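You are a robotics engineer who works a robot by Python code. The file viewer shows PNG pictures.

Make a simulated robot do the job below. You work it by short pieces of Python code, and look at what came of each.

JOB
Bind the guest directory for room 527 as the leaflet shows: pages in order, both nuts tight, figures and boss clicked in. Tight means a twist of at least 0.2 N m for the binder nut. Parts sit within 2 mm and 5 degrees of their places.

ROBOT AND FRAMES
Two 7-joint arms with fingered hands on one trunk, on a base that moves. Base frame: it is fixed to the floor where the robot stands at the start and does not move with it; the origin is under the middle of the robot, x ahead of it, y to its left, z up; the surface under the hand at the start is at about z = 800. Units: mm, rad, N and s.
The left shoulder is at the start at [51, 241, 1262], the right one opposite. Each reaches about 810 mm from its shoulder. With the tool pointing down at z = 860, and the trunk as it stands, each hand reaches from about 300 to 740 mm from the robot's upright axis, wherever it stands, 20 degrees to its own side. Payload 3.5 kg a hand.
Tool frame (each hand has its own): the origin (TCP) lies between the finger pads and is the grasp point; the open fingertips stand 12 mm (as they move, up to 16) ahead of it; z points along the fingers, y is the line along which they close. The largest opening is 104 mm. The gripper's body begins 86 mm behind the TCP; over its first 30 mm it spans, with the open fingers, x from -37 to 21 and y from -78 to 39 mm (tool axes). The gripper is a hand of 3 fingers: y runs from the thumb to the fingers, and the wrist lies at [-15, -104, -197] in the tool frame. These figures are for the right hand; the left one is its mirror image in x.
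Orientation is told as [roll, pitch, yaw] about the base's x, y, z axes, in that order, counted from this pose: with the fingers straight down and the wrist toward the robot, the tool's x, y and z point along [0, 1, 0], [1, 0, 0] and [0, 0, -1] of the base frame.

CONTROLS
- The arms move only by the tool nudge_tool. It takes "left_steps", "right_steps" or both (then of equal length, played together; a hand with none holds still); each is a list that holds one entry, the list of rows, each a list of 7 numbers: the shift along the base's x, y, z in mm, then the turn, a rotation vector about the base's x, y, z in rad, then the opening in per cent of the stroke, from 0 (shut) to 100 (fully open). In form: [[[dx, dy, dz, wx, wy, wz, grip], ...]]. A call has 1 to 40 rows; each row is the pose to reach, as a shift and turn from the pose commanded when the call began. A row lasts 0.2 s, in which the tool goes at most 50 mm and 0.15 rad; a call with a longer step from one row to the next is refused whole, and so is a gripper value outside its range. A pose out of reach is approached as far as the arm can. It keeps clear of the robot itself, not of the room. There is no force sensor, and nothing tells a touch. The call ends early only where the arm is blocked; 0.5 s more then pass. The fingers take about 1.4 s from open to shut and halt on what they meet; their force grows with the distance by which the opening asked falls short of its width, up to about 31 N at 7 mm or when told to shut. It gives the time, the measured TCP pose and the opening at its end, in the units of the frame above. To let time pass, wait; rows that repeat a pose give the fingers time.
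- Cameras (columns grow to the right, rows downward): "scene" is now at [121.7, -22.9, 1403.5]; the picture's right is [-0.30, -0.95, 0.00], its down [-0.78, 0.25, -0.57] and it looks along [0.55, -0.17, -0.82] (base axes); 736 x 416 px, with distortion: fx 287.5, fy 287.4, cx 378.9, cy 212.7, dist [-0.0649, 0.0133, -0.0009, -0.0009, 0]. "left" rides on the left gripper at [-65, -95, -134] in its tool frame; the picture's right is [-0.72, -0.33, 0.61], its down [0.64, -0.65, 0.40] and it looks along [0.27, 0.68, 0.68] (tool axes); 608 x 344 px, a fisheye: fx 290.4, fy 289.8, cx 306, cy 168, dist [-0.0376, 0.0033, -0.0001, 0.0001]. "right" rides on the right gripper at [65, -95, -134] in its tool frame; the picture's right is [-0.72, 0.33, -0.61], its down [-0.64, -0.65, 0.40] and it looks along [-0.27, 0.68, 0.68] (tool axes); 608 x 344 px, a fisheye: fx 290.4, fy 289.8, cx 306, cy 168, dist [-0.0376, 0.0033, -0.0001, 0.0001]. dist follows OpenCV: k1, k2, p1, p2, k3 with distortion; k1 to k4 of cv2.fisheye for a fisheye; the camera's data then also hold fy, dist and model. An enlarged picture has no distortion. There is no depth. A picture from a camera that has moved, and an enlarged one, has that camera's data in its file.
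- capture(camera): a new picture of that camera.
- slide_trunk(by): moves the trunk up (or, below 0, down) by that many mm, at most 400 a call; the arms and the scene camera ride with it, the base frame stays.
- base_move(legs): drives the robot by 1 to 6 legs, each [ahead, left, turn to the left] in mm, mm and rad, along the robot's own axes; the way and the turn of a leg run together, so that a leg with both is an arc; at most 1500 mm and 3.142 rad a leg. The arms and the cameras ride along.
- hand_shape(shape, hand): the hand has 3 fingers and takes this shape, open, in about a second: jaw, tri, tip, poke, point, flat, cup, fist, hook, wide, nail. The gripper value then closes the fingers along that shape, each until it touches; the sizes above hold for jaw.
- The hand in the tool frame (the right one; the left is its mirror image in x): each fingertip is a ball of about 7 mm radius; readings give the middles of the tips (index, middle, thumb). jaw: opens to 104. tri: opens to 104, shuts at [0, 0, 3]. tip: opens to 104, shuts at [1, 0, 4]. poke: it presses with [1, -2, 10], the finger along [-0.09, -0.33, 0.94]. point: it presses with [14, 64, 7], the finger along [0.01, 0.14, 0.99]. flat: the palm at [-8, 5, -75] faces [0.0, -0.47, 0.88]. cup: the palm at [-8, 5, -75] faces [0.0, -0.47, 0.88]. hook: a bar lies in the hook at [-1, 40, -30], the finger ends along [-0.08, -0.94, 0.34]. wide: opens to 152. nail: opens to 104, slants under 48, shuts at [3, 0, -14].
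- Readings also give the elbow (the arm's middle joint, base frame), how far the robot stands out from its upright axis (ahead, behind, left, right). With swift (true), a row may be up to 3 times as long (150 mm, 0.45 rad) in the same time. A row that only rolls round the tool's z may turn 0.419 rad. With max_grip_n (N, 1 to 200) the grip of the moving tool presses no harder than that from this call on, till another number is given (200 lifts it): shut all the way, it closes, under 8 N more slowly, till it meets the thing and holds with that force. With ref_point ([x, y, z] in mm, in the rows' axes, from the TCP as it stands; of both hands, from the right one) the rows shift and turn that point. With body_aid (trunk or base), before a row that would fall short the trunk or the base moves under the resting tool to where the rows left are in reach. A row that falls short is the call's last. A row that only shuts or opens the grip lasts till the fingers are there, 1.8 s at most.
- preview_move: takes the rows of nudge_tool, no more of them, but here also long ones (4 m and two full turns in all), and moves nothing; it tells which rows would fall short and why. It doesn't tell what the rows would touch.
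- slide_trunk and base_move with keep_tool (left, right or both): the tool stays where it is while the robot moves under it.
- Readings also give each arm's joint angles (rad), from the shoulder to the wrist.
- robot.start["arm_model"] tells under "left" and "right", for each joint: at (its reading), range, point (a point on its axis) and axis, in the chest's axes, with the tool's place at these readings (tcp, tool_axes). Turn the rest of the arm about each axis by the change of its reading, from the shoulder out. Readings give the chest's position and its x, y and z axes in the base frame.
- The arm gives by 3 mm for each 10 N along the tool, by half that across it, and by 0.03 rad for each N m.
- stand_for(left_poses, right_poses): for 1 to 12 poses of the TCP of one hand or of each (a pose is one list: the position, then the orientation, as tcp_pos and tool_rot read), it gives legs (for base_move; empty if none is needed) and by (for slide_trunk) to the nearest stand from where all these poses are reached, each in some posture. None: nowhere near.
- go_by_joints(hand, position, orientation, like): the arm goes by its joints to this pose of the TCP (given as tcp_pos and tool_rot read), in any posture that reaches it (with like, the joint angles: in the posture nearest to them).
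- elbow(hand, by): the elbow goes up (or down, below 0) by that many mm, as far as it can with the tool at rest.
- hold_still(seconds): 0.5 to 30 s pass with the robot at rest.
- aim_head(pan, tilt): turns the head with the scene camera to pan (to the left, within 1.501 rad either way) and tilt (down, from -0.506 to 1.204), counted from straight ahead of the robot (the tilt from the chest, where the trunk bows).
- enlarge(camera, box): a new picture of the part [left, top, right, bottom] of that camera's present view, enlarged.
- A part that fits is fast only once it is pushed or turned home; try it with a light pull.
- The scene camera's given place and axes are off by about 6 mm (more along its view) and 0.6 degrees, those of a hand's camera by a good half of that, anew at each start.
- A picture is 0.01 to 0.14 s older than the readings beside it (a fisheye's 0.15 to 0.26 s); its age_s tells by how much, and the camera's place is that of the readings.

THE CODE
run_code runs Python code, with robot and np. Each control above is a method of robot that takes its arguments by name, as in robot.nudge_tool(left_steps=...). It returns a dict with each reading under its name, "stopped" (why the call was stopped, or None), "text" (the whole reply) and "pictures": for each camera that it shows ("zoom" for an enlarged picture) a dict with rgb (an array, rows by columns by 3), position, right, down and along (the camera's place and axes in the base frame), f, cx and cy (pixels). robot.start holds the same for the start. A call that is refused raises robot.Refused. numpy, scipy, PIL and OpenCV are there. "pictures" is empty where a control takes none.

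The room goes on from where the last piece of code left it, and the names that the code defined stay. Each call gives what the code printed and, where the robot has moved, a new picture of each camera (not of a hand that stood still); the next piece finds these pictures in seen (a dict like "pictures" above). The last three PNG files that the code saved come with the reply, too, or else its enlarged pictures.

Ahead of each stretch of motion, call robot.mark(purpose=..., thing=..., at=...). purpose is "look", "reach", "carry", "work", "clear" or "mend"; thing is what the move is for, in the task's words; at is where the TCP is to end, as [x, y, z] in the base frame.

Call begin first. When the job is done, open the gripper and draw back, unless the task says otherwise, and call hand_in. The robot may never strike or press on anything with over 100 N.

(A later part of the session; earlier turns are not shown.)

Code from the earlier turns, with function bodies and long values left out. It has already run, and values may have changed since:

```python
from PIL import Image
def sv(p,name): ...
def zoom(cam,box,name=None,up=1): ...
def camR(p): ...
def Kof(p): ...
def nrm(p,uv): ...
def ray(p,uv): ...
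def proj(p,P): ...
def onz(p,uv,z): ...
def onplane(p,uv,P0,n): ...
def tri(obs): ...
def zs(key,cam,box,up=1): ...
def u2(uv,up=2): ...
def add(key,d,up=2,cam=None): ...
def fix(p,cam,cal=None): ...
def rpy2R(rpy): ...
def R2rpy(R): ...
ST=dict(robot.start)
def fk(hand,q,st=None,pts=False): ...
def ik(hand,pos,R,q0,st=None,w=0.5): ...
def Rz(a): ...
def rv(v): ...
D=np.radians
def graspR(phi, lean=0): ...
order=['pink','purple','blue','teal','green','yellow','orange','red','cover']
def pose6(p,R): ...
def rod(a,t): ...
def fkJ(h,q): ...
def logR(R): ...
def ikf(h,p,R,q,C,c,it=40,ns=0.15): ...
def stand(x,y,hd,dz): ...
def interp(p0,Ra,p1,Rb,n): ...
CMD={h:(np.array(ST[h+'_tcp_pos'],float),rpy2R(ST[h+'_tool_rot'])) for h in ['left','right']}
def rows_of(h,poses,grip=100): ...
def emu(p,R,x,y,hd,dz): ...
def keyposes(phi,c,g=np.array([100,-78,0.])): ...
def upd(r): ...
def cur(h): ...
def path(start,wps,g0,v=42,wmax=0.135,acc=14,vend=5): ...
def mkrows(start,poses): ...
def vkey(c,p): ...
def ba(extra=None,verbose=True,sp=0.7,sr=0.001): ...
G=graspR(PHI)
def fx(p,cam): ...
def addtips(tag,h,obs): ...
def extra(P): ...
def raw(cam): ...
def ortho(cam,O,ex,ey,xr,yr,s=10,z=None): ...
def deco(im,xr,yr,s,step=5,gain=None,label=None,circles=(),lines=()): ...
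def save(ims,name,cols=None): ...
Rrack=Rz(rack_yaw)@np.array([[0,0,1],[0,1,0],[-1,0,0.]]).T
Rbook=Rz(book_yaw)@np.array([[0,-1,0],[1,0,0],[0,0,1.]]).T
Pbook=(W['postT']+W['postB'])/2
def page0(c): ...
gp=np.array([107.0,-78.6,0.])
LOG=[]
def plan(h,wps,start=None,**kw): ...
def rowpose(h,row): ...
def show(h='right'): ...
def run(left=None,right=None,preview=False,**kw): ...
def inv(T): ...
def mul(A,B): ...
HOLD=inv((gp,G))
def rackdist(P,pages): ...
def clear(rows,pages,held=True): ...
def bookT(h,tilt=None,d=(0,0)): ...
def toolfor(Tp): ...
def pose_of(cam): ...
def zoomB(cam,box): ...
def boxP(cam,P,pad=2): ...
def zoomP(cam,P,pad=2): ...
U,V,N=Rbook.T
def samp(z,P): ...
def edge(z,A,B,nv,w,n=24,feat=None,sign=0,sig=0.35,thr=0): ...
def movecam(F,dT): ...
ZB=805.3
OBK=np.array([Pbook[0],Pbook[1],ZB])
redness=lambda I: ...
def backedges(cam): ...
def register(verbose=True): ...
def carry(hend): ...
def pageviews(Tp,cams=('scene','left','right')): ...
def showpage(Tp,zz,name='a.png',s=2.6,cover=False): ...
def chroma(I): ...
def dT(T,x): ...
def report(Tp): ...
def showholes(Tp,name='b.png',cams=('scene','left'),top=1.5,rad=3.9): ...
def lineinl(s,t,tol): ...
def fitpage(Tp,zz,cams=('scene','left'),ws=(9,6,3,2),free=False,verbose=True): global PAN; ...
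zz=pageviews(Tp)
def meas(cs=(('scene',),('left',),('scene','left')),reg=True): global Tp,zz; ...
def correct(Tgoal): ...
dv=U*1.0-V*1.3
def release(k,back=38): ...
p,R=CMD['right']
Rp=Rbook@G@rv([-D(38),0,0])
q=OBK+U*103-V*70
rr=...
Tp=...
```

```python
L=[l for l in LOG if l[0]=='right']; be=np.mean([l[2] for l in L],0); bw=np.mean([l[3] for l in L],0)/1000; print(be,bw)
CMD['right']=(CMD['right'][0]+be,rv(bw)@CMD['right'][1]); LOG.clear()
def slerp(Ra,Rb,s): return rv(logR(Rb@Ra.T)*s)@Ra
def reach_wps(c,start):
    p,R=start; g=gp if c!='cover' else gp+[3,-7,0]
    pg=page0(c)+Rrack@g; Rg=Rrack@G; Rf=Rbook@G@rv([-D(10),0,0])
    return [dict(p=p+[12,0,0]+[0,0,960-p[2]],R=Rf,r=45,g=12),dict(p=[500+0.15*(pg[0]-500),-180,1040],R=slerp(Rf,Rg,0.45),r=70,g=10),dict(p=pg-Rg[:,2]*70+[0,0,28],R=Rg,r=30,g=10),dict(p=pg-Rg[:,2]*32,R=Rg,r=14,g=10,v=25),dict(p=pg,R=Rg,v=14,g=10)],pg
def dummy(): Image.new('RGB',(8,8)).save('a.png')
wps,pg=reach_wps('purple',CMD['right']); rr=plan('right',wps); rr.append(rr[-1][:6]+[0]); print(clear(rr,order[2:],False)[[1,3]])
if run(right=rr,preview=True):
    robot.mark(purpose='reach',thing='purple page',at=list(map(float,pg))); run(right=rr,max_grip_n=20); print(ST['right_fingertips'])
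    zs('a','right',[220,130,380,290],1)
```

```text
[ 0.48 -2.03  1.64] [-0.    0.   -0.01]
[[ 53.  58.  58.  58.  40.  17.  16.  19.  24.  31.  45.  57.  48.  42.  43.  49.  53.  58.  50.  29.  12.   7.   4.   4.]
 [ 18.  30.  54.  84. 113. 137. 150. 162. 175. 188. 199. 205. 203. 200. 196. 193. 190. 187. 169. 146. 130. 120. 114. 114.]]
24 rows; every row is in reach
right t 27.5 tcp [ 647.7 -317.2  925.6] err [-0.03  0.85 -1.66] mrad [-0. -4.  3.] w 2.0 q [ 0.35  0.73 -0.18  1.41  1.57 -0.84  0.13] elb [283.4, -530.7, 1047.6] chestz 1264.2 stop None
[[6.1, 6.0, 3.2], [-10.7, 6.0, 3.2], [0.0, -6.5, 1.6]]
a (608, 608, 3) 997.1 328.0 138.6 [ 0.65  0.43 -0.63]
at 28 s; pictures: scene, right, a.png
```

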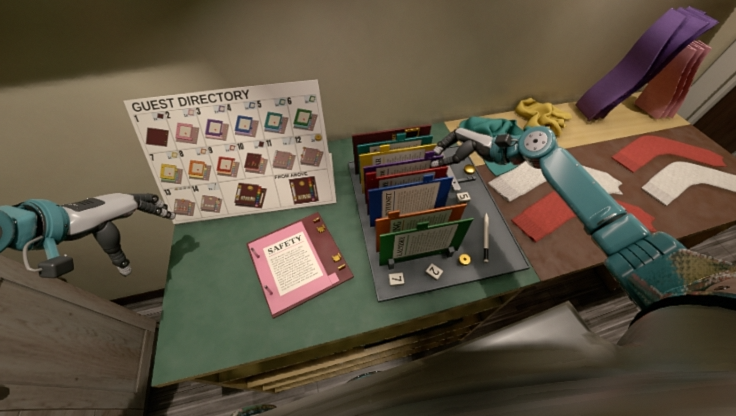

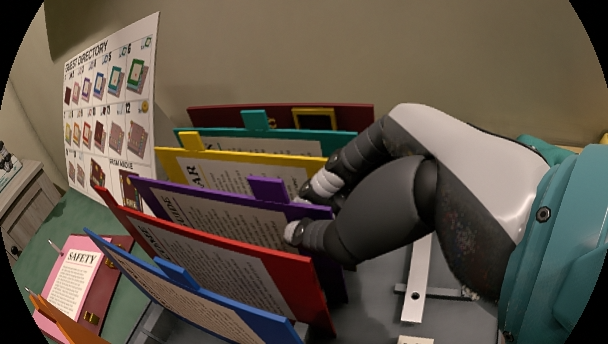

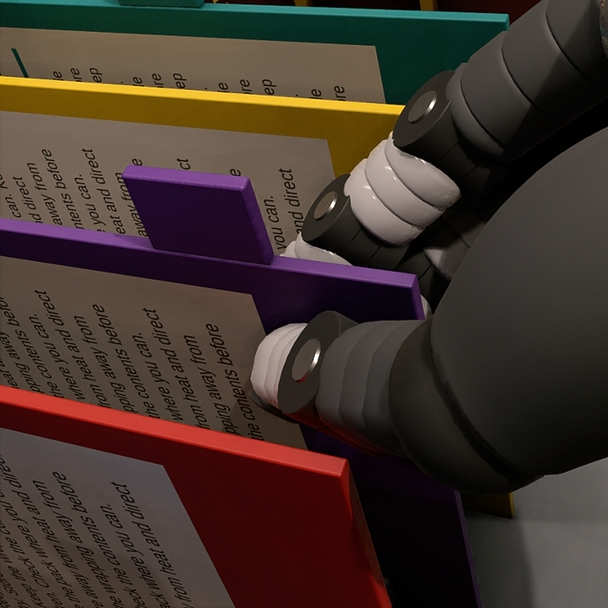

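```python
HOLD0=inv((gp,G))
def sethold(t,w):
    global HOLD
    R=rv(np.radians(w))@HOLD0[1]; HOLD=(-R@np.array(t,float),R)
sethold([102.5,-77,0],[-3.5,-0.4,-1.2])
def carry(hend,lift=182):
    p,R=CMD['right']; pe,Re=toolfor(bookT(hend)); top=p+[0,0,lift]
    mid=np.array([485,-90,1045.])
    rr=plan('right',[dict(p=p+[0,0,26],R=R,v=12,r=5),dict(p=top,R=R,r=25),dict(p=mid,R=Re,r=60),dict(p=pe+[6,0,75],R=Re,r=40),dict(p=pe+[0,0,8],R=Re,v=25,r=4),dict(p=pe,R=Re,v=5)],vend=2)
    return rr
def docarry(c,h=12):
    global Tp
    rr=carry(h); cl=clear(rr,order[order.index(c)+1:]); print(cl.min(1))
    if run(right=rr,preview=True) and cl[0].min()>10:
        robot.mark(purpose='carry',thing=c+(' page' if c!='cover' else ' (front)'),at=list(map(float,toolfor(bookT(-6))[0]))); run(right=rr); print(ST['right_fingertips'])
        Tp=bookT(h); meas(); showholes(Tp,'a.png')
docarry('purple')
```

```text
[21.  6. 67. 26.]
27 rows; every row is in reach
right t 33.4 tcp [432.6 -29.4 870.9] err [ 1.18  0.04 -0.39] mrad [-3. -5.  1.] w 0.8 q [-0.15  0.13 -0.57  1.98  0.23 -0.81  2.73] elb [117.6, -387.0, 965.6] chestz 1264.0 stop None
[[4.7, 5.7, 3.4], [-11.1, 4.6, 3.2], [0.0, -6.5, 1.6]]
('scene',) holes (u,v,h of mid-plane over post top): ('T', array([ -8.76, -10.73,  12.91])) ('B', array([ -2.32, -10.26,  20.09])) tilt 0.79 roll -4.13
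('left',) holes (u,v,h of mid-plane over post top): ('T', array([-9.15, -8.71, 10.15])) ('B', array([-3.08, -8.27, 17.27])) tilt 1.62 roll -4.09
fit 186 rms 0.24 [[-0.3, 0.19, -0.18, -0.2], [-0.01, 0.14, 0.28, 0.14]]
('scene', 'left') holes (u,v,h of mid-plane over post top): ('T', array([-8.79, -8.97,  9.87])) ('B', array([-2.59, -8.56, 16.56])) tilt 1.63 roll -3.84
tcp in page [103.73 -74.19   1.19] [-0.35 -3.43  6.12]
at 33 s; pictures: scene, right, a.png
```

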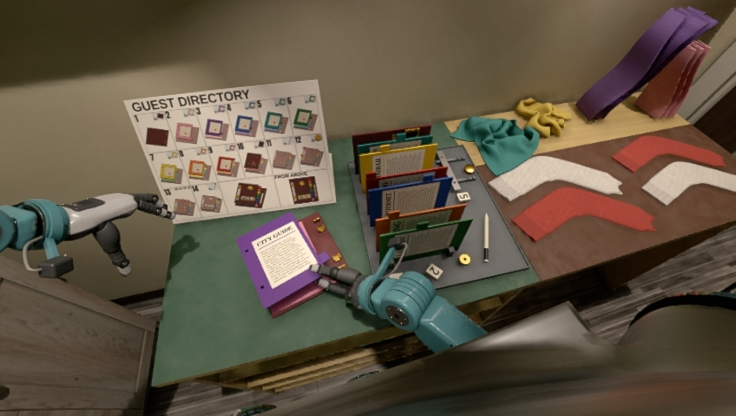

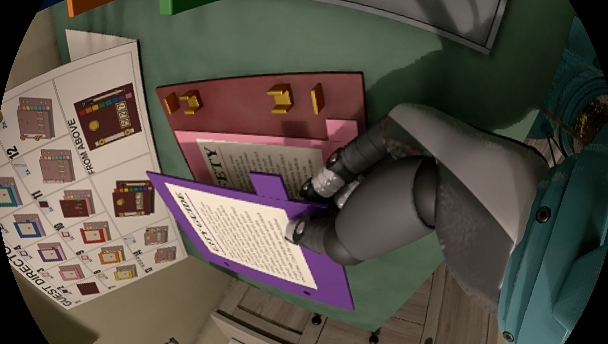

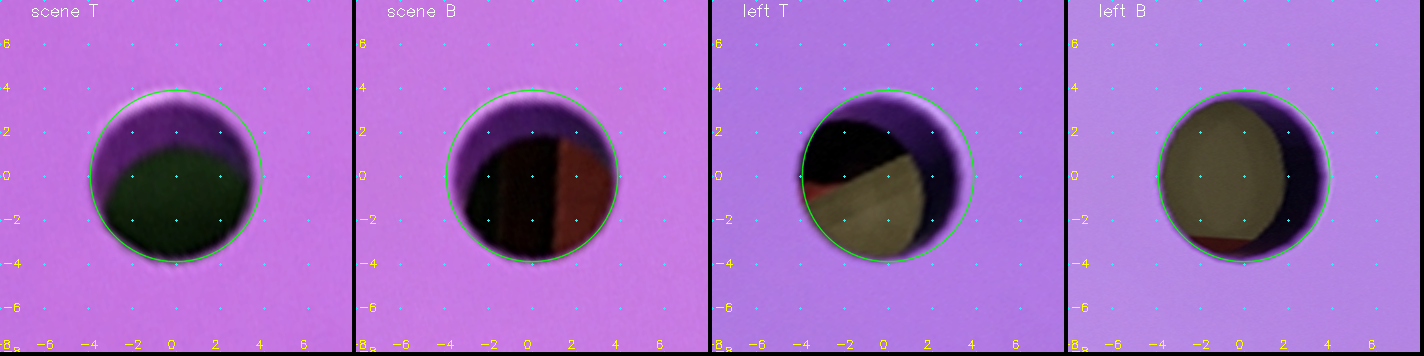

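```python
def hover(h=4.0,d=(0,0),v=7):
    global Tp
    Tg=bookT(h,d=d); T=correct(Tg); rr=plan('right',[dict(p=T[0],R=T[1],v=v)],vend=1.5,acc=4); rr.append(rr[-1])
    run(right=rr); print(ST['right_fingertips']); Tp=Tg; meas((('scene','left'),)); showholes(Tp,'a.png')
hover()
```

```text
right t 35.1 tcp [432.  -29.1 863.8] err [-1.24  0.22 -1.08] mrad [1. 1. 3.] w 0.1 q [-0.21  0.06 -0.56  1.95  0.07 -0.73  2.73] elb [93.8, -368.3, 967.0] chestz 1264.0 stop None
[[4.7, 5.7, 3.4], [-11.1, 4.6, 3.2], [0.0, -6.5, 1.6]]
fit 187 rms 0.28 [[-0.38, 0.22, -0.32, -0.23], [-0.02, 0.21, 0.34, 0.21]]
('scene', 'left') holes (u,v,h of mid-plane over post top): ('T', array([2.61, 2.58, 4.6 ])) ('B', array([-0.23,  2.62,  4.73])) tilt 5.53 roll -0.07
tcp in page [103.39 -76.06   0.5 ] [-0.33 -1.65  6.14]
at 35 s; pictures: scene, right, a.png
```

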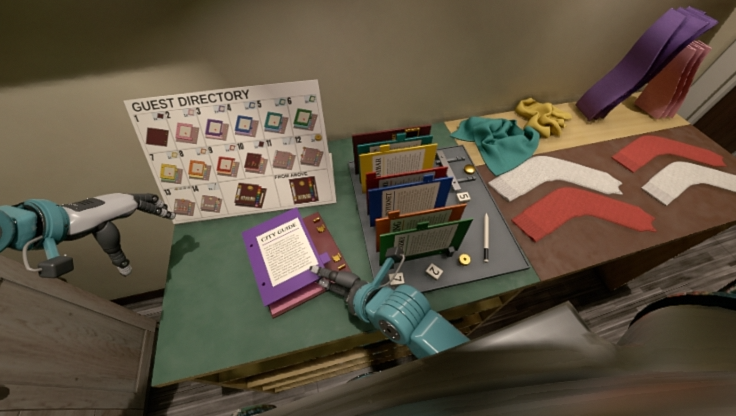

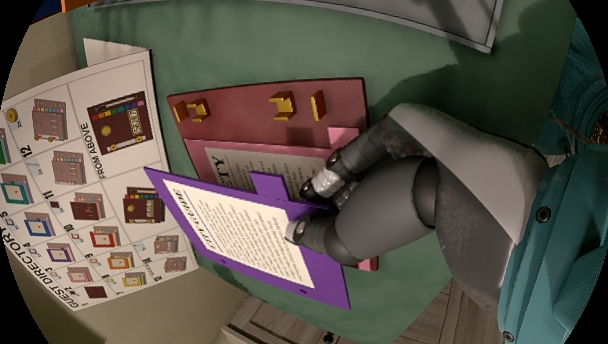

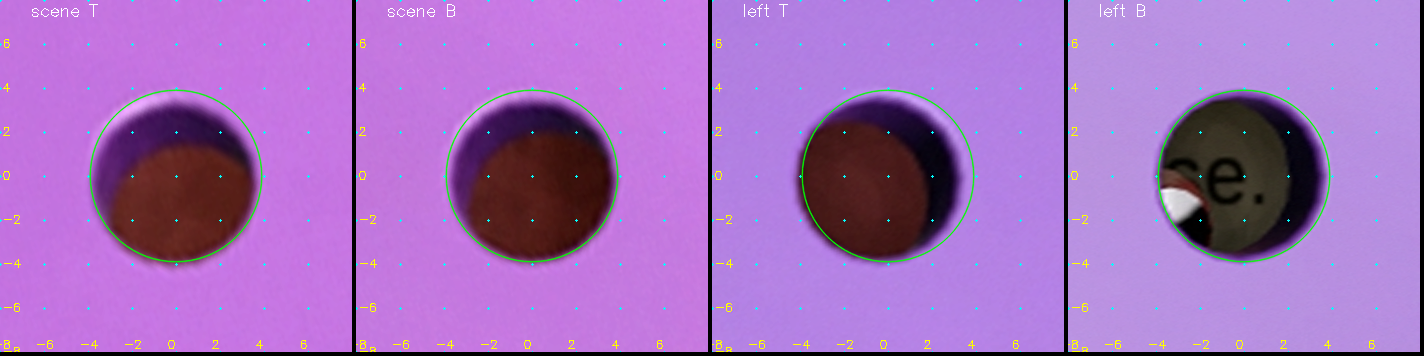

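```python
def insert(h=-4.5,d=(0,0),h0=3.3):
    global Tp
    T0=correct(bookT(h0,d=d)); s=CMD['right']; n=max(int(np.ceil(np.linalg.norm(T0[0]-s[0])/1.8)),2)
    L=[(p,R,0) for p,R in interp(*s,*T0,n)]
    L+=[(T0[0]+[0,0,-z],T0[1],0) for z in np.linspace(0,h0-h,6)[1:]]; L.append(L[-1])
    run(right=mkrows(s,L)); print(ST['right_fingertips']); Tp=bookT(0); meas((('scene','left'),)); showholes(Tp,'a.png')
insert(d=(-0.3,-0.4))
```

```text
right t 36.9 tcp [432.9 -29.1 856.3] err [-0.46  0.79 -0.16] mrad [ 1.  1. -4.] w 0.7 q [-0.2   0.08 -0.56  1.92  0.09 -0.71  2.71] elb [100.4, -375.1, 964.0] chestz 1264.0 stop None
[[4.7, 5.7, 3.4], [-11.1, 4.6, 3.2], [0.0, -6.5, 1.6]]
fit 181 rms 0.31 [[-0.38, 0.17, -0.31, -0.21], [0.03, 0.17, 0.48, 0.19]]
('scene', 'left') holes (u,v,h of mid-plane over post top): ('T', array([ 0.09,  0.21, -4.03])) ('B', array([ 0.03,  0.21, -3.74])) tilt 5.74 roll -0.17
tcp in page [102.81 -75.69   1.12] [-0.28 -1.99  6.44]
at 37 s; pictures: scene, right, a.png
```

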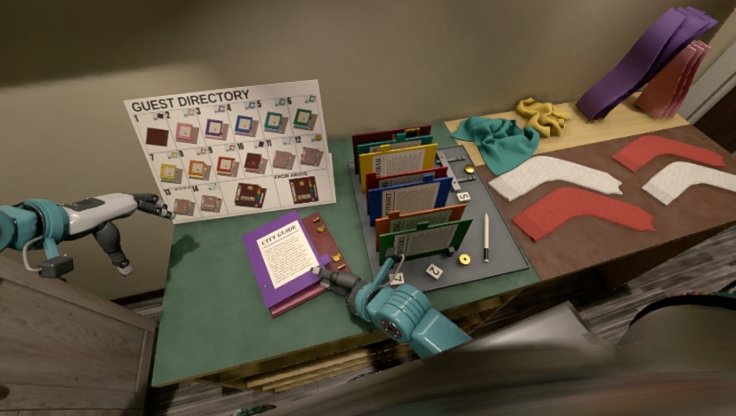

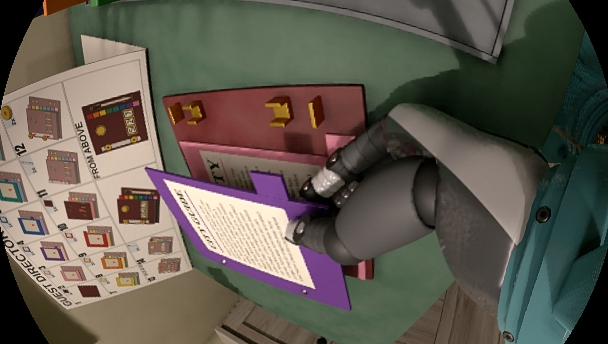

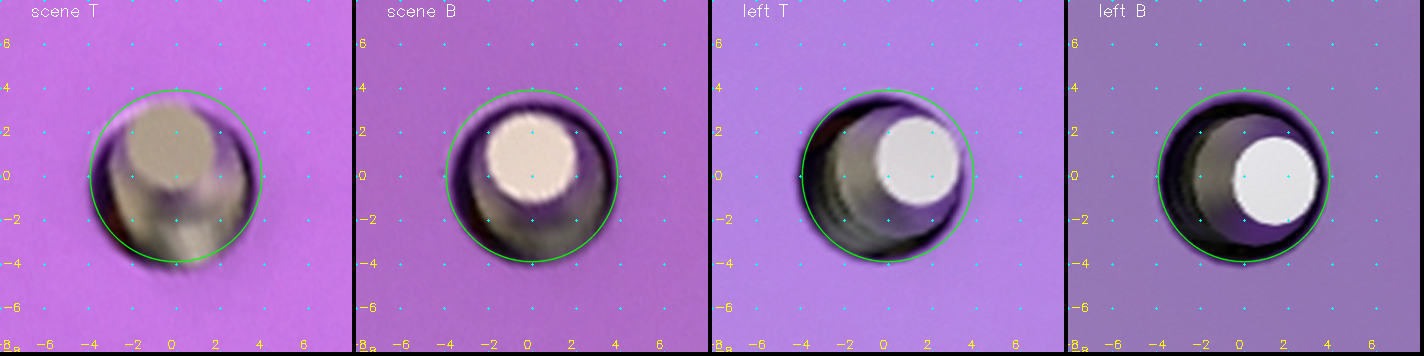

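```python
def fingers(w):
    h=w/2
    return [([x,6.5+h,3.5],7) for x in(6,-11)]+[([x,17+.95*h,-7.5],7.5) for x in(6,-11)]+[([x,22+.8*h,-19],8) for x in(6,-11)]+[([x,26.5+.6*h,-31],8.5) for x in(6,-11)]+[([x,29+.3*h,-54],9) for x in(6,-12)]+[([6,31,-76],10),([-18,31,-78],10),([-27,29,-95],10)]
def boxd(X,lo,hi):
    lo=np.array(lo,float);hi=np.array(hi,float); q=np.abs(X-(lo+hi)/2)-(hi-lo)/2
    return np.linalg.norm(np.maximum(q,0),axis=1)+np.minimum(q.max(1),0)
def under(T,w,k):
    F=fingers(w); P=np.array([T[0]+T[1]@np.array(a,float) for a,_ in F]); r=np.array([b for _,b in F]); X=(P-OBK)@Rbook
    d=[X[:,2]+4,boxd(X,[-15,-101,-10],[172,101,0]),boxd(X,[150,-75,-10],[168,75,14])]
    if k: d+=[boxd(X,[-12,-94,-10],[122,94,3*k]),boxd(X,[100,-94,-10],[140,-70,3]),boxd(X,[100,-70,-10],[140,-47,min(6,3*k)])]
    return (np.min(d,axis=0)-r).min()
def pageT(h,tilt,roll=0,d=(0,0)):
    T=bookT(h,tilt,d); return (T[0],Rbook@rv([roll,0,0])@rv([0,-tilt,0]))
def lower_plan(k,gap=5,margin=3.0,d=(0,0.2)):
    th=2.0 if k==8 else 1.5
    Tm=mul(inv(Tp),cur('right')); h=ZB+3*k+gap+th-Pbook[2]
    for t in np.arange(5,14.1,0.5):
        Tg=pageT(h,D(t),D(-1),d)
        if under(mul(Tg,Tm),0,k)>=margin: break
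    else:
        while under(mul(Tg,Tm),0,k)<margin: h+=0.5; Tg=pageT(h,D(t),D(-1),d)
    n=max(int(np.ceil((Tp[0][2]-Tg[0][2])/4.5)),2); ss=(1-np.cos(np.linspace(0,np.pi,n+2)[1:]))/2*0.5+0.5*np.linspace(0,1,n+2)[1:]
    L=[correct((Tp[0]+(Tg[0]-Tp[0])*s,slerp(Tp[1],Tg[1],s)))+(0,) for s in ss]
    print('tilt',t,'gap',h-th+Pbook[2]-ZB-3*k,'clear',[round(under(x[:2],0,k),1) for x in L]); return L,Tg
L,Tg=lower_plan(1); rr=mkrows(CMD['right'],L)
if run(right=rr,preview=True):
    run(right=rr); Tp=Tg; meas((('scene','left'),)); sv(zz['left'],'a.png')
```

```text
tilt 14.0 gap 5.0 clear [np.float64(10.5), np.float64(9.6), np.float64(8.5), np.float64(7.3), np.float64(6.1), np.float64(5.0), np.float64(4.1), np.float64(3.4)]
8 rows; every row is in reach
right t 38.8 tcp [432.4 -27.4 845.6] err [-0.35 -0.22  3.23] mrad [ 3.  2. -8.] w 0.4 q [-0.21  0.02 -0.58  1.9  -0.09 -0.78  2.7 ] elb [95.2, -354.6, 969.8] chestz 1264.5 stop None
fit 192 rms 0.47 [[-0.44, 0.08, -0.81, -0.08], [0.02, 0.29, 0.63, 0.13]]
('scene', 'left') holes (u,v,h of mid-plane over post top): ('T', array([  1.13,  -0.31, -26.91])) ('B', array([  0.08,  -0.03, -19.49])) tilt 9.58 roll -4.26
tcp in page [101.65 -75.38  -2.33] [-0.33 -1.97 11.81]
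at 39 s; pictures: scene, right, a.png
```

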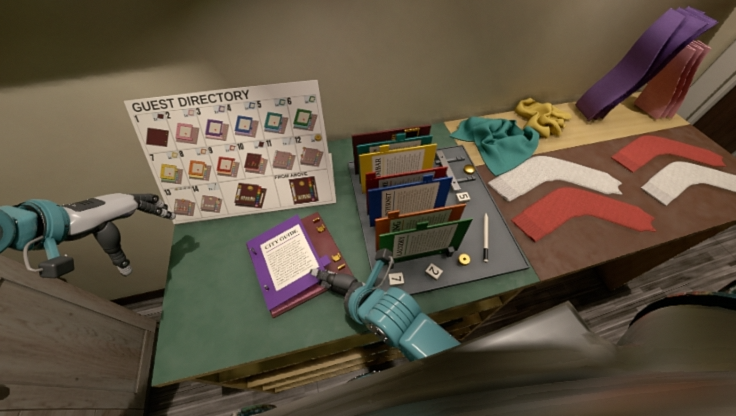

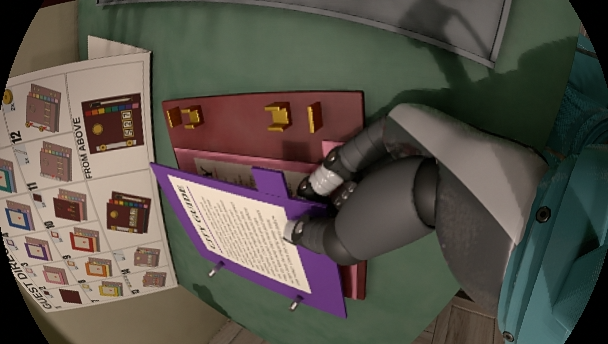

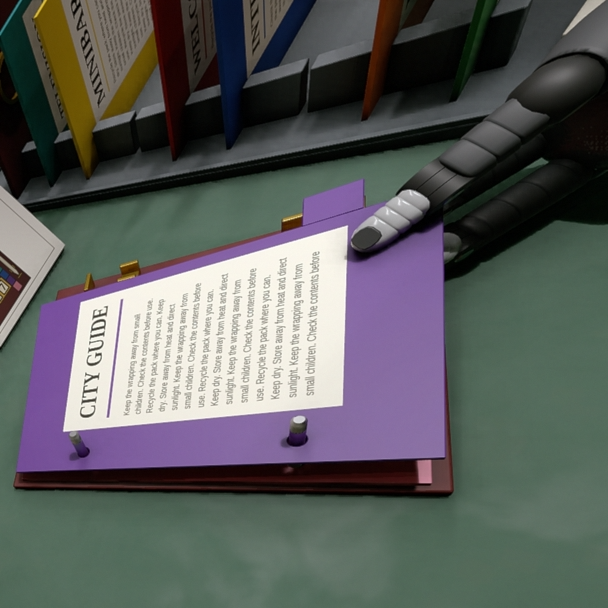

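```python
def release(k,pitch=32,w=7,back=36):
    p,R=CMD['right']; Rr=Rbook@G@rv([-D(pitch),0,0]); zb=-Rr[:,2].copy(); zb[2]=0; zb/=np.linalg.norm(zb)
    q=p.copy()+zb*2.0; q[2]=ZB+3*k+5
    while under((q,Rr),w+1,k)<1.5: q[2]+=0.25
    L=[]
    for s,g in zip((0.15,0.4,0.65,0.88,1),(0,4,5,6,w)):
        Rs=slerp(R,Rr,s); ps=p+(q-p)*s
        while under((ps,Rs),g+1,k)<1.5: ps[2]+=0.25
        L.append((ps,Rs,g))
    L+=[(q+zb*b,Rr,g) for b,g in ((4,w+1),(12,w+2),(24,w+3),(back,w+4))]
    print([round(x[0][2],1) for x in L],[round(under(x[:2],x[2]+.5,k),1) for x in L]); return L
def dorelease(k):
    global Tp
    rr=mkrows(CMD['right'],release(k)); print(clear(rr,order[k+1:],False).min(1))
    if run(right=rr,preview=True):
        robot.mark(purpose='clear',thing=order[k]+' page',at=list(map(float,rowpose('right',rr[-1])[0]))); run(right=rr)
        Tp=bookT(ZB+3*k+1.5-Pbook[2]+3,0); print('flat would be',ZB+3*k+1.5-Pbook[2])
        if k<8: meas((('scene','left'),)); sv(zz['left'],'a.png')
dorelease(1)
```

```text
[np.float64(840.7), np.float64(837.8), np.float64(835.0), np.float64(832.4), np.float64(831.0), np.float64(831.0), np.float64(831.0), np.float64(831.0), np.float64(831.0)] [np.float64(3.9), np.float64(4.0), np.float64(3.0), np.float64(2.4), np.float64(1.8), np.float64(1.4), np.float64(1.3), np.float64(3.9), np.float64(6.8)]
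[99. 24. 99.  3.]
9 rows; every row is in reach
right t 41.0 tcp [414.6 -59.3 828.9] err [ 0.36  1.06 -2.15] mrad [ 2. -2.  3.] w 10.5 q [ 0.02  0.04 -0.62  1.99  0.08 -1.54  2.91] elb [159.9, -350.1, 958.6] chestz 1263.8 stop None
flat would be -38.77547368081673
fit 188 rms 0.14 [[-0.25, 0.19, -0.1, -0.02], [-0.03, 0.06, -0.0, 0.11]]
('scene', 'left') holes (u,v,h of mid-plane over post top): ('T', array([  0.51,  -0.44, -39.36])) ('B', array([ -0.46,  -0.43, -39.38])) tilt 0.52 roll 0.01
tcp in page [ 124.08 -102.46   18.58] [35.03  0.86  1.09]
at 41 s; pictures: scene, right, a.png
```

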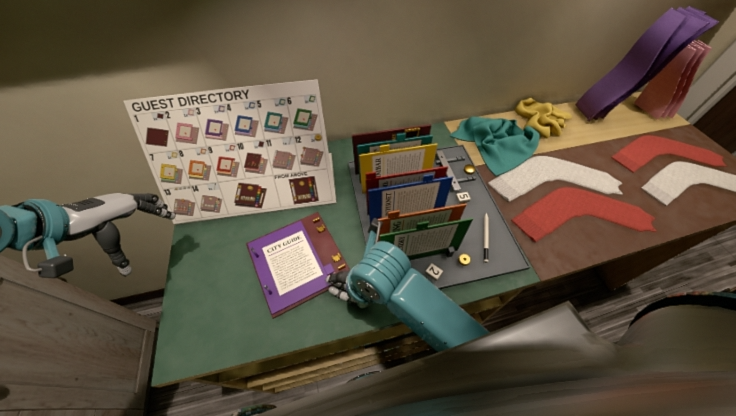

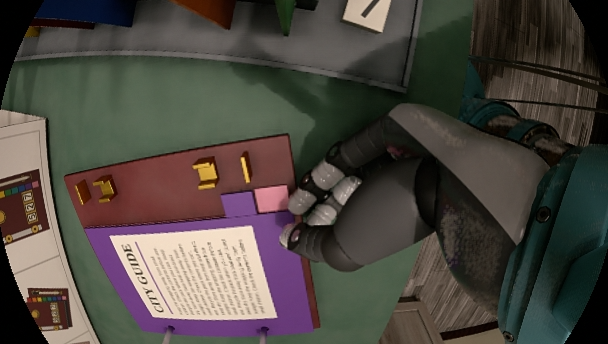

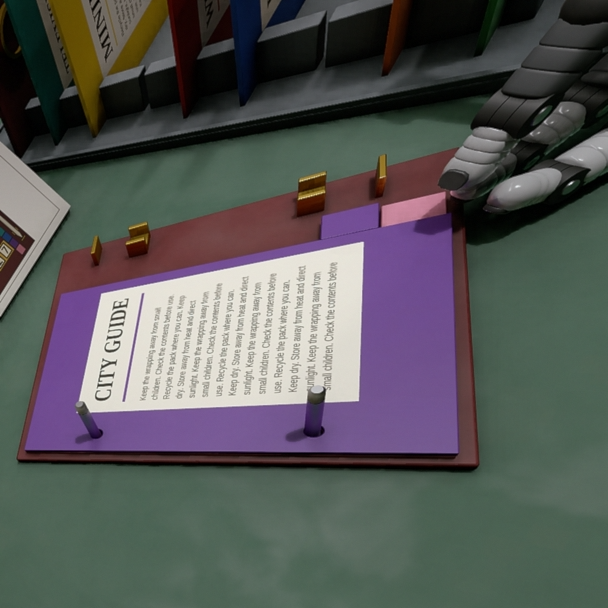

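```python
register()
def fetch(c,h=12,force=20):
    k=order.index(c)
    wps,pg=reach_wps(c,CMD['right']); rr=plan('right',wps); rr.append(rr[-1][:6]+[0]); cl=clear(rr,order[k+1:],False); print('hand clearance',cl[1].min())
    if not run(right=rr,preview=True) or cl[1].min()<2: return
    robot.mark(purpose='reach',thing=c+' page',at=list(map(float,pg))); r=run(right=rr,max_grip_n=force); print(ST['right_fingertips'])
    if r['stopped']: return
    z=zoom('right',[220,130,380,290],'b.png')
    docarry(c,h)
sethold([103,-77,0],[-1.5,-1.2,3])
fetch('blue')
```

```text
reg scene [ 0.24 -0.17] mrad 2.0 inl 107 / 120
reg left [ 0.59 -0.19] mrad 0.1 inl 120 / 120
hand clearance 4.0
24 rows; every row is in reach
right t 46.9 tcp [ 575.5 -324.5  927.2] err [-0.94  0.36  0.11] mrad [ 3. -2. -1.] w 0.0 q [ 0.02  0.79 -0.01  1.71  1.55 -0.78  0.21] elb [212.4, -561.1, 1048.7] chestz 1264.2 stop None
[[6.5, 7.4, 3.8], [-11.3, 6.7, 4.1], [-0.1, -6.1, 3.3]]
[24.  6. 67. 28.]
27 rows; every row is in reach
right t 52.6 tcp [430.8 -28.7 869.9] err [-0.82  1.2  -1.44] mrad [-6. -5.  4.] w 0.0 q [-0.15  0.12 -0.61  1.99  0.09 -0.84  2.79] elb [114.7, -381.6, 967.1] chestz 1264.0 stop None
[[7.2, 6.2, 3.0], [-12.0, 5.7, 4.5], [0.0, -6.0, 2.4]]
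('scene',) holes (u,v,h of mid-plane over post top): ('T', array([-2.29, -3.57,  3.61])) ('B', array([-0.9 , -3.56,  4.29])) tilt 10.12 roll -0.39
('left',) holes (u,v,h of mid-plane over post top): ('T', array([-2.3 , -1.78,  1.5 ])) ('B', array([-1.17, -1.76,  2.83])) tilt 11.51 roll -0.77
fit 184 rms 0.49 [[-0.55, 0.14, -0.54, -0.45], [-0.02, 0.41, 0.65, 0.42]]
('scene', 'left') holes (u,v,h of mid-plane over post top): ('T', array([-1.92, -2.31,  1.38])) ('B', array([-0.62, -2.31,  1.8 ])) tilt 11.35 roll -0.24
tcp in page [103.14 -76.39  -0.91] [-3.15 -0.85 -3.73]
at 53 s; pictures: scene, right, b.png, a.png
```

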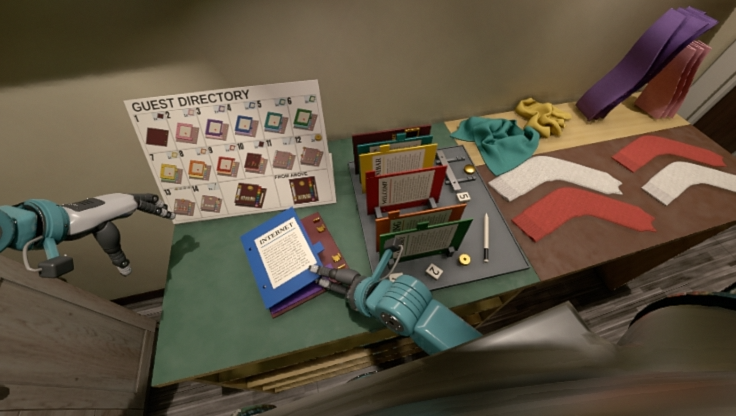

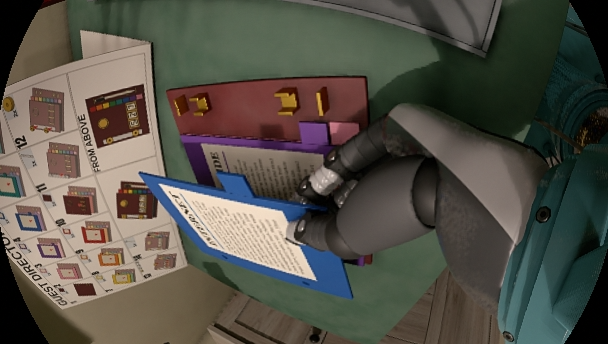

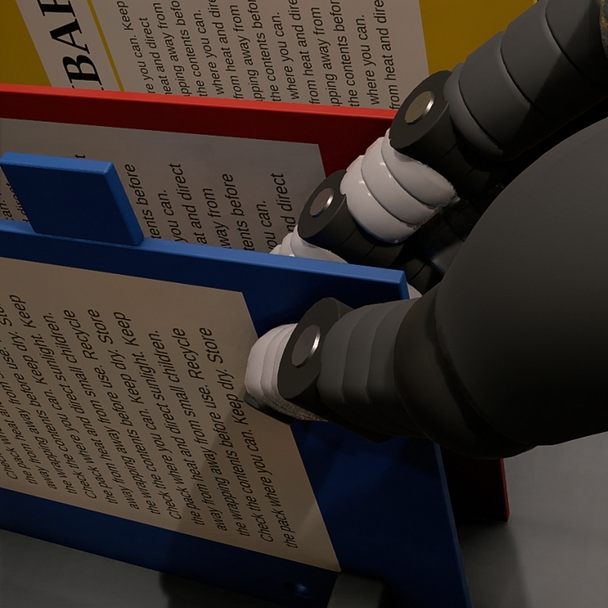

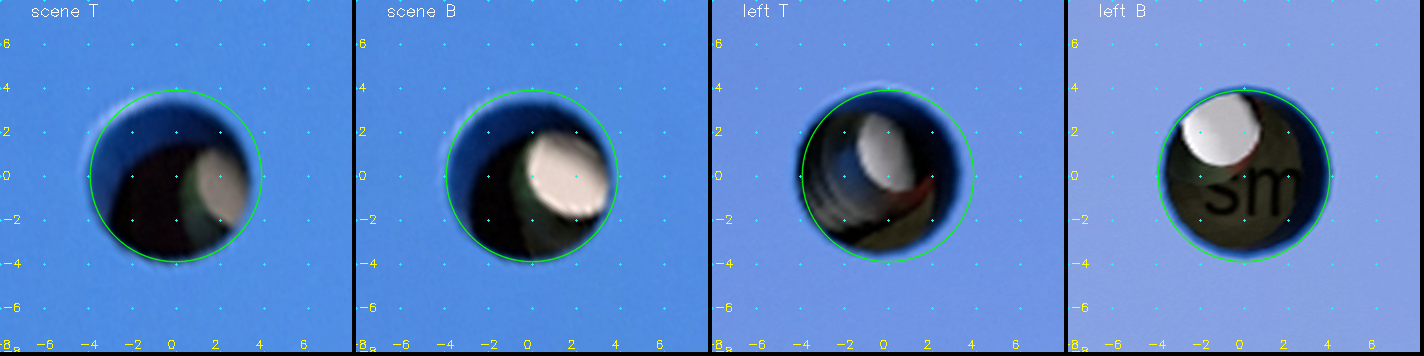

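```python
TILT=D(8)
insert(d=(0,0),h0=2.0)
```

```text
right t 54.7 tcp [434.5 -31.  858.2] err [ 1.56 -0.21 -0.68] mrad [-4. -7. -4.] w 0.0 q [-0.16  0.13 -0.59  1.93  0.16 -0.74  2.79] elb [114.4, -388.0, 965.6] chestz 1263.9 stop None
[[7.8, 6.1, 4.1], [-11.5, 5.7, 3.2], [0.0, -6.0, 2.4]]
fit 183 rms 0.44 [[-0.5, 0.17, -0.54, -0.37], [0.0, 0.29, 0.62, 0.26]]
('scene', 'left') holes (u,v,h of mid-plane over post top): ('T', array([-0.12, -0.01, -8.26])) ('B', array([ 0.85,  0.  , -6.89])) tilt 8.78 roll -0.79
tcp in page [104.73 -76.01   0.16] [-4.26 -2.01 -3.94]
at 55 s; pictures: scene, right, a.png
```

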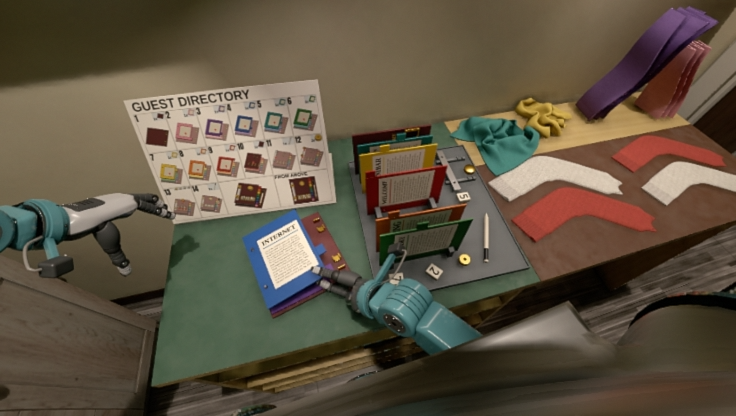

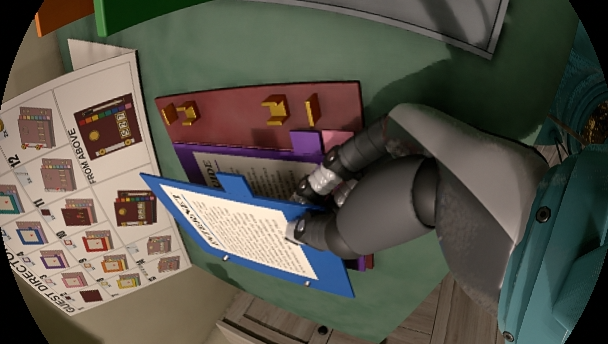

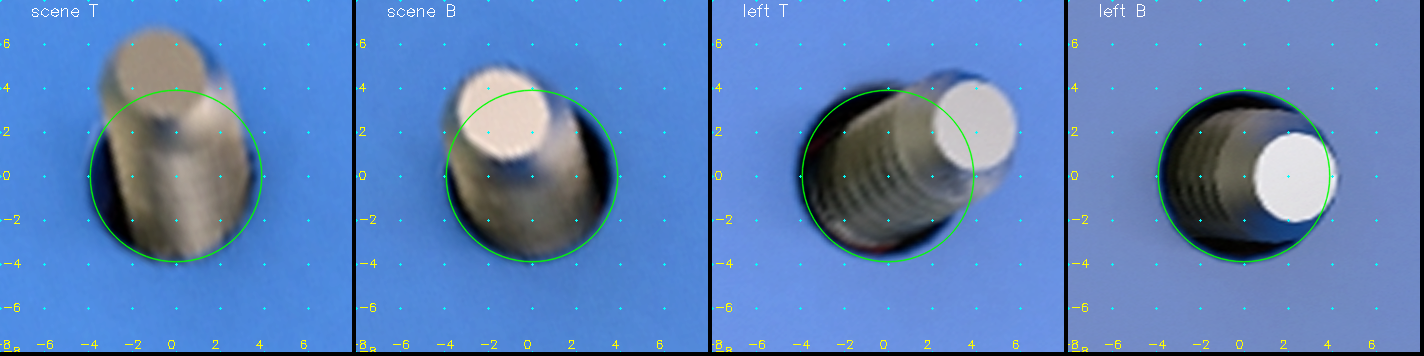

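```python
def lower_plan(k,gap=7,margin=3.5,d=(0.2,0.1)):
    th=2.0 if k==8 else 1.5
    Tm=mul(inv(Tp),CMD['right']); h=min(ZB+3*k+gap+th,Tp[0][2]-2)-Pbook[2]
    for t in np.arange(6,12.6,0.5):
        Tg=pageT(h,D(t),D(0),d)
        if under(mul(Tg,Tm),0,k)>=margin: break
    else:
        while under(mul(Tg,Tm),0,k)<margin: h+=0.5; Tg=pageT(h,D(t),D(0),d)
    n=max(int(np.ceil((Tp[0][2]-Tg[0][2])/4.5)),2); ss=np.linspace(0,1,n+1)[1:]**1.25
    L=[correct((Tp[0]+(Tg[0]-Tp[0])*s,slerp(Tp[1],Tg[1],s)))+(0,) for s in ss]
    print('tilt',t,'gap',round(h-th+Pbook[2]-ZB-3*k,1),'clear',np.array([under(x[:2],0,k) for x in L])); return L,Tg
def release(k,start,pitch=32,w=7,back=36):
    p,R=start; Rr=Rbook@G@rv([-D(pitch),0,0]); zb=-Rr[:,2].copy(); zb[2]=0; zb/=np.linalg.norm(zb)
    q=p.copy()+zb*2.0; q[2]=ZB+3*k+5
    while under((q,Rr),w+1,k)<2.5: q[2]+=0.25
    L=[]
    for s,g in zip((0.17,0.4,0.64,0.86,1),(0,4,5,6,w)):
        Rs=slerp(R,Rr,s); ps=p+(q-p)*s
        while under((ps,Rs),g+1,k)<2.5: ps[2]+=0.25
        L.append((ps,Rs,g))
    L+=[(q+zb*b,Rr,g) for b,g in ((4,w+1),(12,w+2),(24,w+3),(back,w+4))]
    print(np.array([x[0][2] for x in L])); return L
def finish(k,**kw):
    global Tp
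    L,Tg=lower_plan(k); L+=release(k,L[-1][:2],**kw); rr=mkrows(CMD['right'],L); print(clear(rr,order[k+1:],False).min(1))
    if run(right=rr,preview=True):
        run(right=rr)
        Tp=bookT(ZB+3*k+1.5-Pbook[2]+2,0); print('flat would be',ZB+3*k+1.5-Pbook[2]); register()
        if k<8: meas((('scene','left'),),reg=False); sv(zz['left'],'a.png')
finish(2)
```

```text
tilt 12.5 gap 10.0 clear [12.89 10.93  8.72  6.29  3.5 ]
[844.33 841.76 839.08 836.62 835.05 835.05 835.05 835.05 835.05]
[99. 21. 99.  1.]
14 rows; every row is in reach
right t 57.9 tcp [412.6 -62.5 834.8] err [ 0.08 -0.12 -0.25] mrad [-2. -4.  4.] w 11.9 q [ 0.02  0.05 -0.63  2.    0.08 -1.56  2.92] elb [160.4, -350.6, 958.6] chestz 1263.6 stop None
flat would be -35.77547368081673
reg scene [ 0.37 -0.29] mrad 1.0 inl 94 / 96
reg left [ 0.63 -0.27] mrad 0.9 inl 120 / 120
fit 190 rms 0.15 [[-0.25, 0.22, -0.07, -0.08], [-0.02, 0.06, -0.03, 0.12]]
('scene', 'left') holes (u,v,h of mid-plane over post top): ('T', array([  0.33,  -0.37, -36.34])) ('B', array([ -0.53,  -0.37, -36.43])) tilt 0.39 roll 0.05
tcp in page [ 126.26 -105.71   21.84] [33.28  2.73 -2.5 ]
at 58 s; pictures: scene, right, a.png
```

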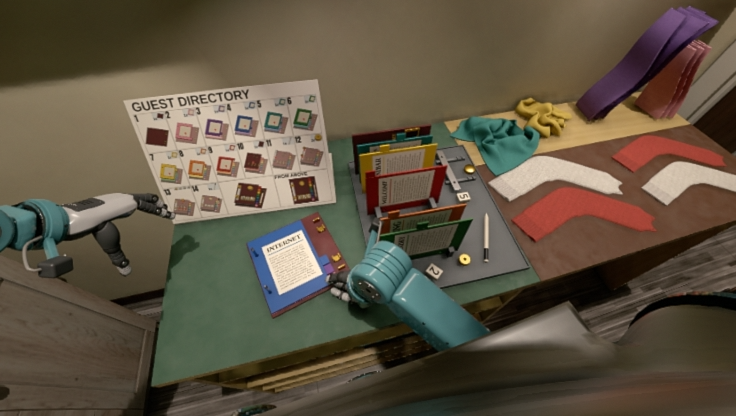

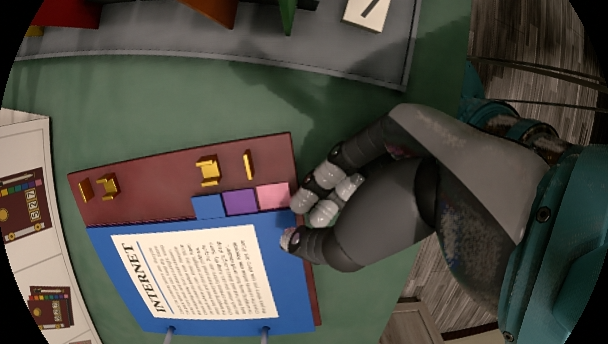

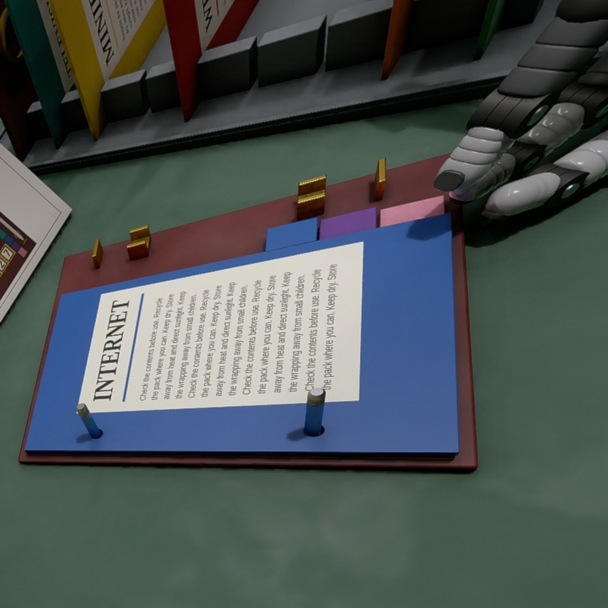

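```python
sethold([103.5,-77,0],[-2.5,-1.4,0])
fetch('teal',h=15)
```

```text
hand clearance -1.0
24 rows; every row is in reach
at 58 s; pictures: scene
```

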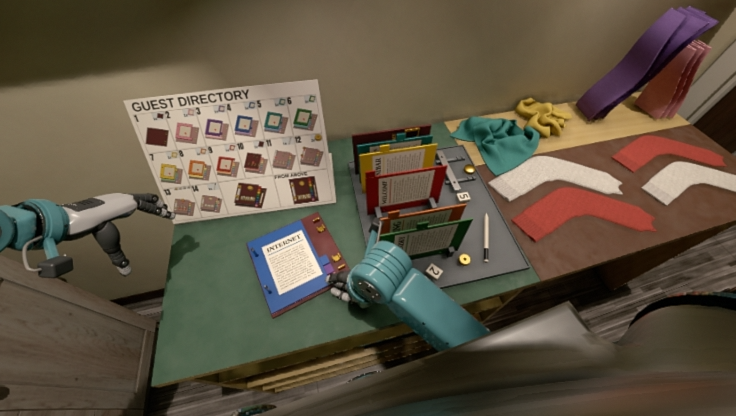

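```python
def thumb(w): return [([0,-6.5-w/2,2.5],7),([0,-16-w/2,-15],8.5),([0,-22-.4*w,-32],9),([0,-27-.3*w,-48],12)]
def gclear(c,g,Gm,w,pages):
    T=(page0(c)+Rrack@np.array(g,float),Rrack@Gm); out=[]
    for F in (fingers(w),thumb(w)):
        P=np.array([T[0]+T[1]@np.array(a,float) for a,_ in F]); out.append((rackdist(P,pages)-np.array([b for _,b in F])).min())
    return np.array(out)
for g in ([107,-78.6,0],[109,-81,0],[109,-81,1],[110,-82,1]):
    for ln in (0,-3,3):
        print(g,ln,gclear('teal',g,G@rv([D(ln),0,0]),10,order[4:]),gclear('purple',g,G@rv([D(ln),0,0]),10,order[2:]))
```

```text
[107, -78.6, 0] 0 [-2.45  4.96] [-0.92  4.15]
[107, -78.6, 0] -3 [-0.62  2.89] [0.28 2.08]
[107, -78.6, 0] 3 [-4.21  5.91] [-2.    5.18]
[109, -81, 0] 0 [-0.8  5.1] [-0.25  4.36]
[109, -81, 0] -3 [0.62 4.34] [1.04 3.61]
[109, -81, 0] 3 [-2.47  5.91] [-1.48  5.18]
[109, -81, 1] 0 [-0.22  4.1 ] [0.65 3.36]
[109, -81, 1] -3 [1.62 3.34] [1.93 2.61]
[109, -81, 1] 3 [-1.99  4.91] [-0.56  4.18]
[110, -82, 1] 0 [0.59 4.1 ] [1.1  3.36]
[110, -82, 1] -3 [1.66 3.34] [2.41 2.61]
[110, -82, 1] 3 [-1.1   4.94] [-0.15  4.18]
at 58 s; pictures: none, as the robot has not moved
```

```python
GR={'teal':([109,-81,1],-3),'green':([107,-78.6,0],0),'yellow':([108,-79.5,0],0),'orange':([107,-78.6,0],0),'red':([107,-78.6,0],0)}
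def reach_wps(c,start):
    p,R=start; g,ln=GR[c]
    pg=page0(c)+Rrack@np.array(g,float); Rg=Rrack@G@rv([D(ln),0,0]); ax=(Rrack@G)[:,2]; Rf=Rbook@G@rv([-D(10),0,0])
    return [dict(p=p+[12,0,0]+[0,0,960-p[2]],R=Rf,r=45,g=12),dict(p=[500+0.15*(pg[0]-500),-180,1040],R=slerp(Rf,Rg,0.45),r=70,g=10),dict(p=pg-ax*70+[0,0,28],R=Rg,r=30,g=10),dict(p=pg-ax*32,R=Rg,r=14,g=10,v=25),dict(p=pg,R=Rg,v=14,g=10)],pg
def fetch(c,h=15,force=20):
    k=order.index(c)
    wps,pg=reach_wps(c,CMD['right']); rr=plan('right',wps); rr.append(rr[-1][:6]+[0]); cl=clear(rr,order[k+1:],False); print('hand clearance',cl[1])
    if not run(right=rr,preview=True) or cl[1].min()<0: return
    robot.mark(purpose='reach',thing=c+' page',at=list(map(float,pg))); r=run(right=rr,max_grip_n=force); print(ST['right_fingertips'])
    if r['stopped']: return
    z=zoom('right',[220,130,380,290],'b.png')
    docarry(c,h)
sethold([105.5,-79.5,0],[-2.5,-1.4,0])
fetch('teal')
```

```text
hand clearance [31. 43. 61. 52. 28. 20. 22. 22. 23. 38. 57. 72. 63. 61. 62. 54. 53. 59. 44. 25. 11.  9.  4.  4.]
24 rows; every row is in reach
right t 64.1 tcp [ 718.  -312.9  928.3] err [-0.2   1.42 -0.93] mrad [ 2. -1.  3.] w 1.3 q [ 0.62  0.59 -0.2   1.06  1.53 -0.89 -0.02] elb [339.8, -484.6, 1060.9] chestz 1264.2 stop None
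[[7.4, 5.1, 3.1], [-11.0, 6.0, 3.0], [1.0, -7.2, 1.9]]
[14.  5. 69. 35.]
27 rows; every row is in reach
right t 69.8 tcp [431.2 -32.3 877. ] err [ 1.1   0.45 -1.26] mrad [-4. -4.  1.] w 0.9 q [-0.15  0.13 -0.6   2.02  0.12 -0.87  2.81] elb [116.2, -384.5, 963.2] chestz 1263.3 stop None
[[5.1, 4.6, 3.7], [-12.4, 4.7, 2.8], [1.0, -7.2, 1.9]]
('scene',) holes (u,v,h of mid-plane over post top): ('T', array([-6.63, -8.75,  3.7 ])) ('B', array([-1.68, -8.11, 13.87])) tilt 6.97 roll -5.85
('left',) holes (u,v,h of mid-plane over post top): ('T', array([-6.68, -7.5 ,  1.7 ])) ('B', array([-1.82, -6.8 , 12.5 ])) tilt 8.23 roll -6.21
fit 186 rms 0.42 [[-0.43, 0.05, -0.42, -0.43], [0.03, 0.32, 0.38, 0.39]]
('scene', 'left') holes (u,v,h of mid-plane over post top): ('T', array([-6.38, -7.88,  1.65])) ('B', array([-1.48, -7.24, 11.77])) tilt 8.13 roll -5.82
tcp in page [105.71 -77.82  -1.14] [-4.41 -3.46  3.4 ]
at 70 s; pictures: scene, right, b.png, a.png
```

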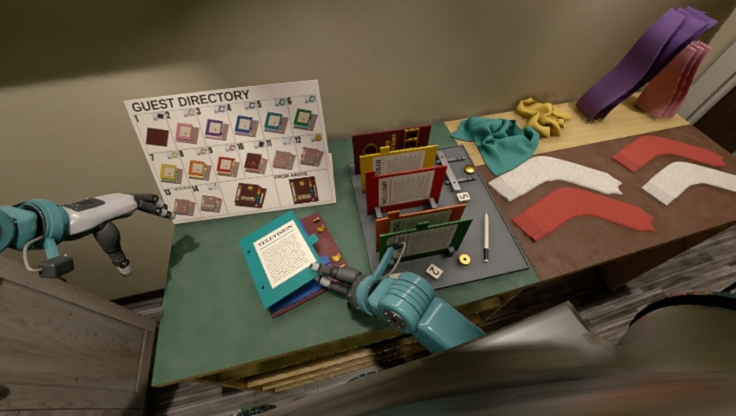

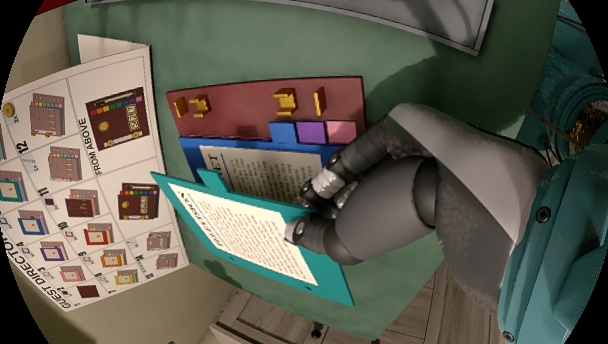

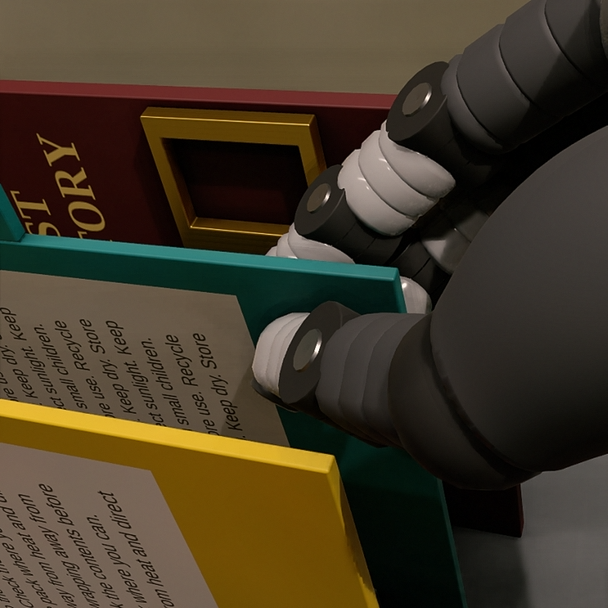

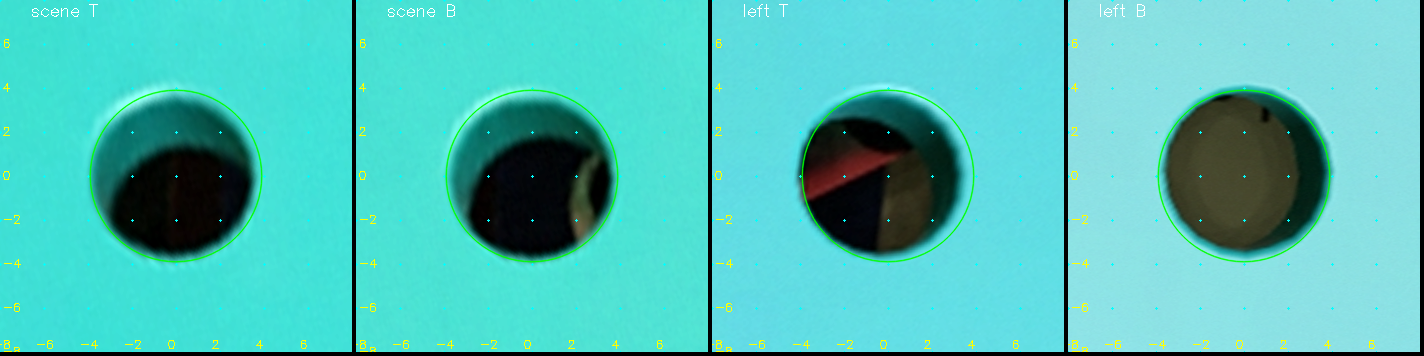

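```python
hover(h=5.5,d=(-0.5,-1))
```

```text
right t 71.5 tcp [430.5 -32.3 867.7] err [ 1.05  0.5  -1.09] mrad [-2.  1. -0.] w 1.4 q [-0.22  0.1  -0.59  1.96  0.03 -0.67  2.8 ] elb [93.1, -381.1, 967.7] chestz 1263.3 stop None
[[5.1, 4.6, 3.7], [-10.9, 4.9, 3.1], [-0.6, -6.9, 2.4]]
fit 182 rms 0.38 [[-0.44, 0.09, -0.49, -0.27], [0.14, 0.24, 0.49, 0.43]]
('scene', 'left') holes (u,v,h of mid-plane over post top): ('T', array([-1.48, -2.38,  3.6 ])) ('B', array([-0.8 , -2.37,  4.68])) tilt 8.06 roll -0.62
tcp in page [105.77 -77.46  -0.68] [-4.86 -3.94  3.43]
at 72 s; pictures: scene, right, a.png
```

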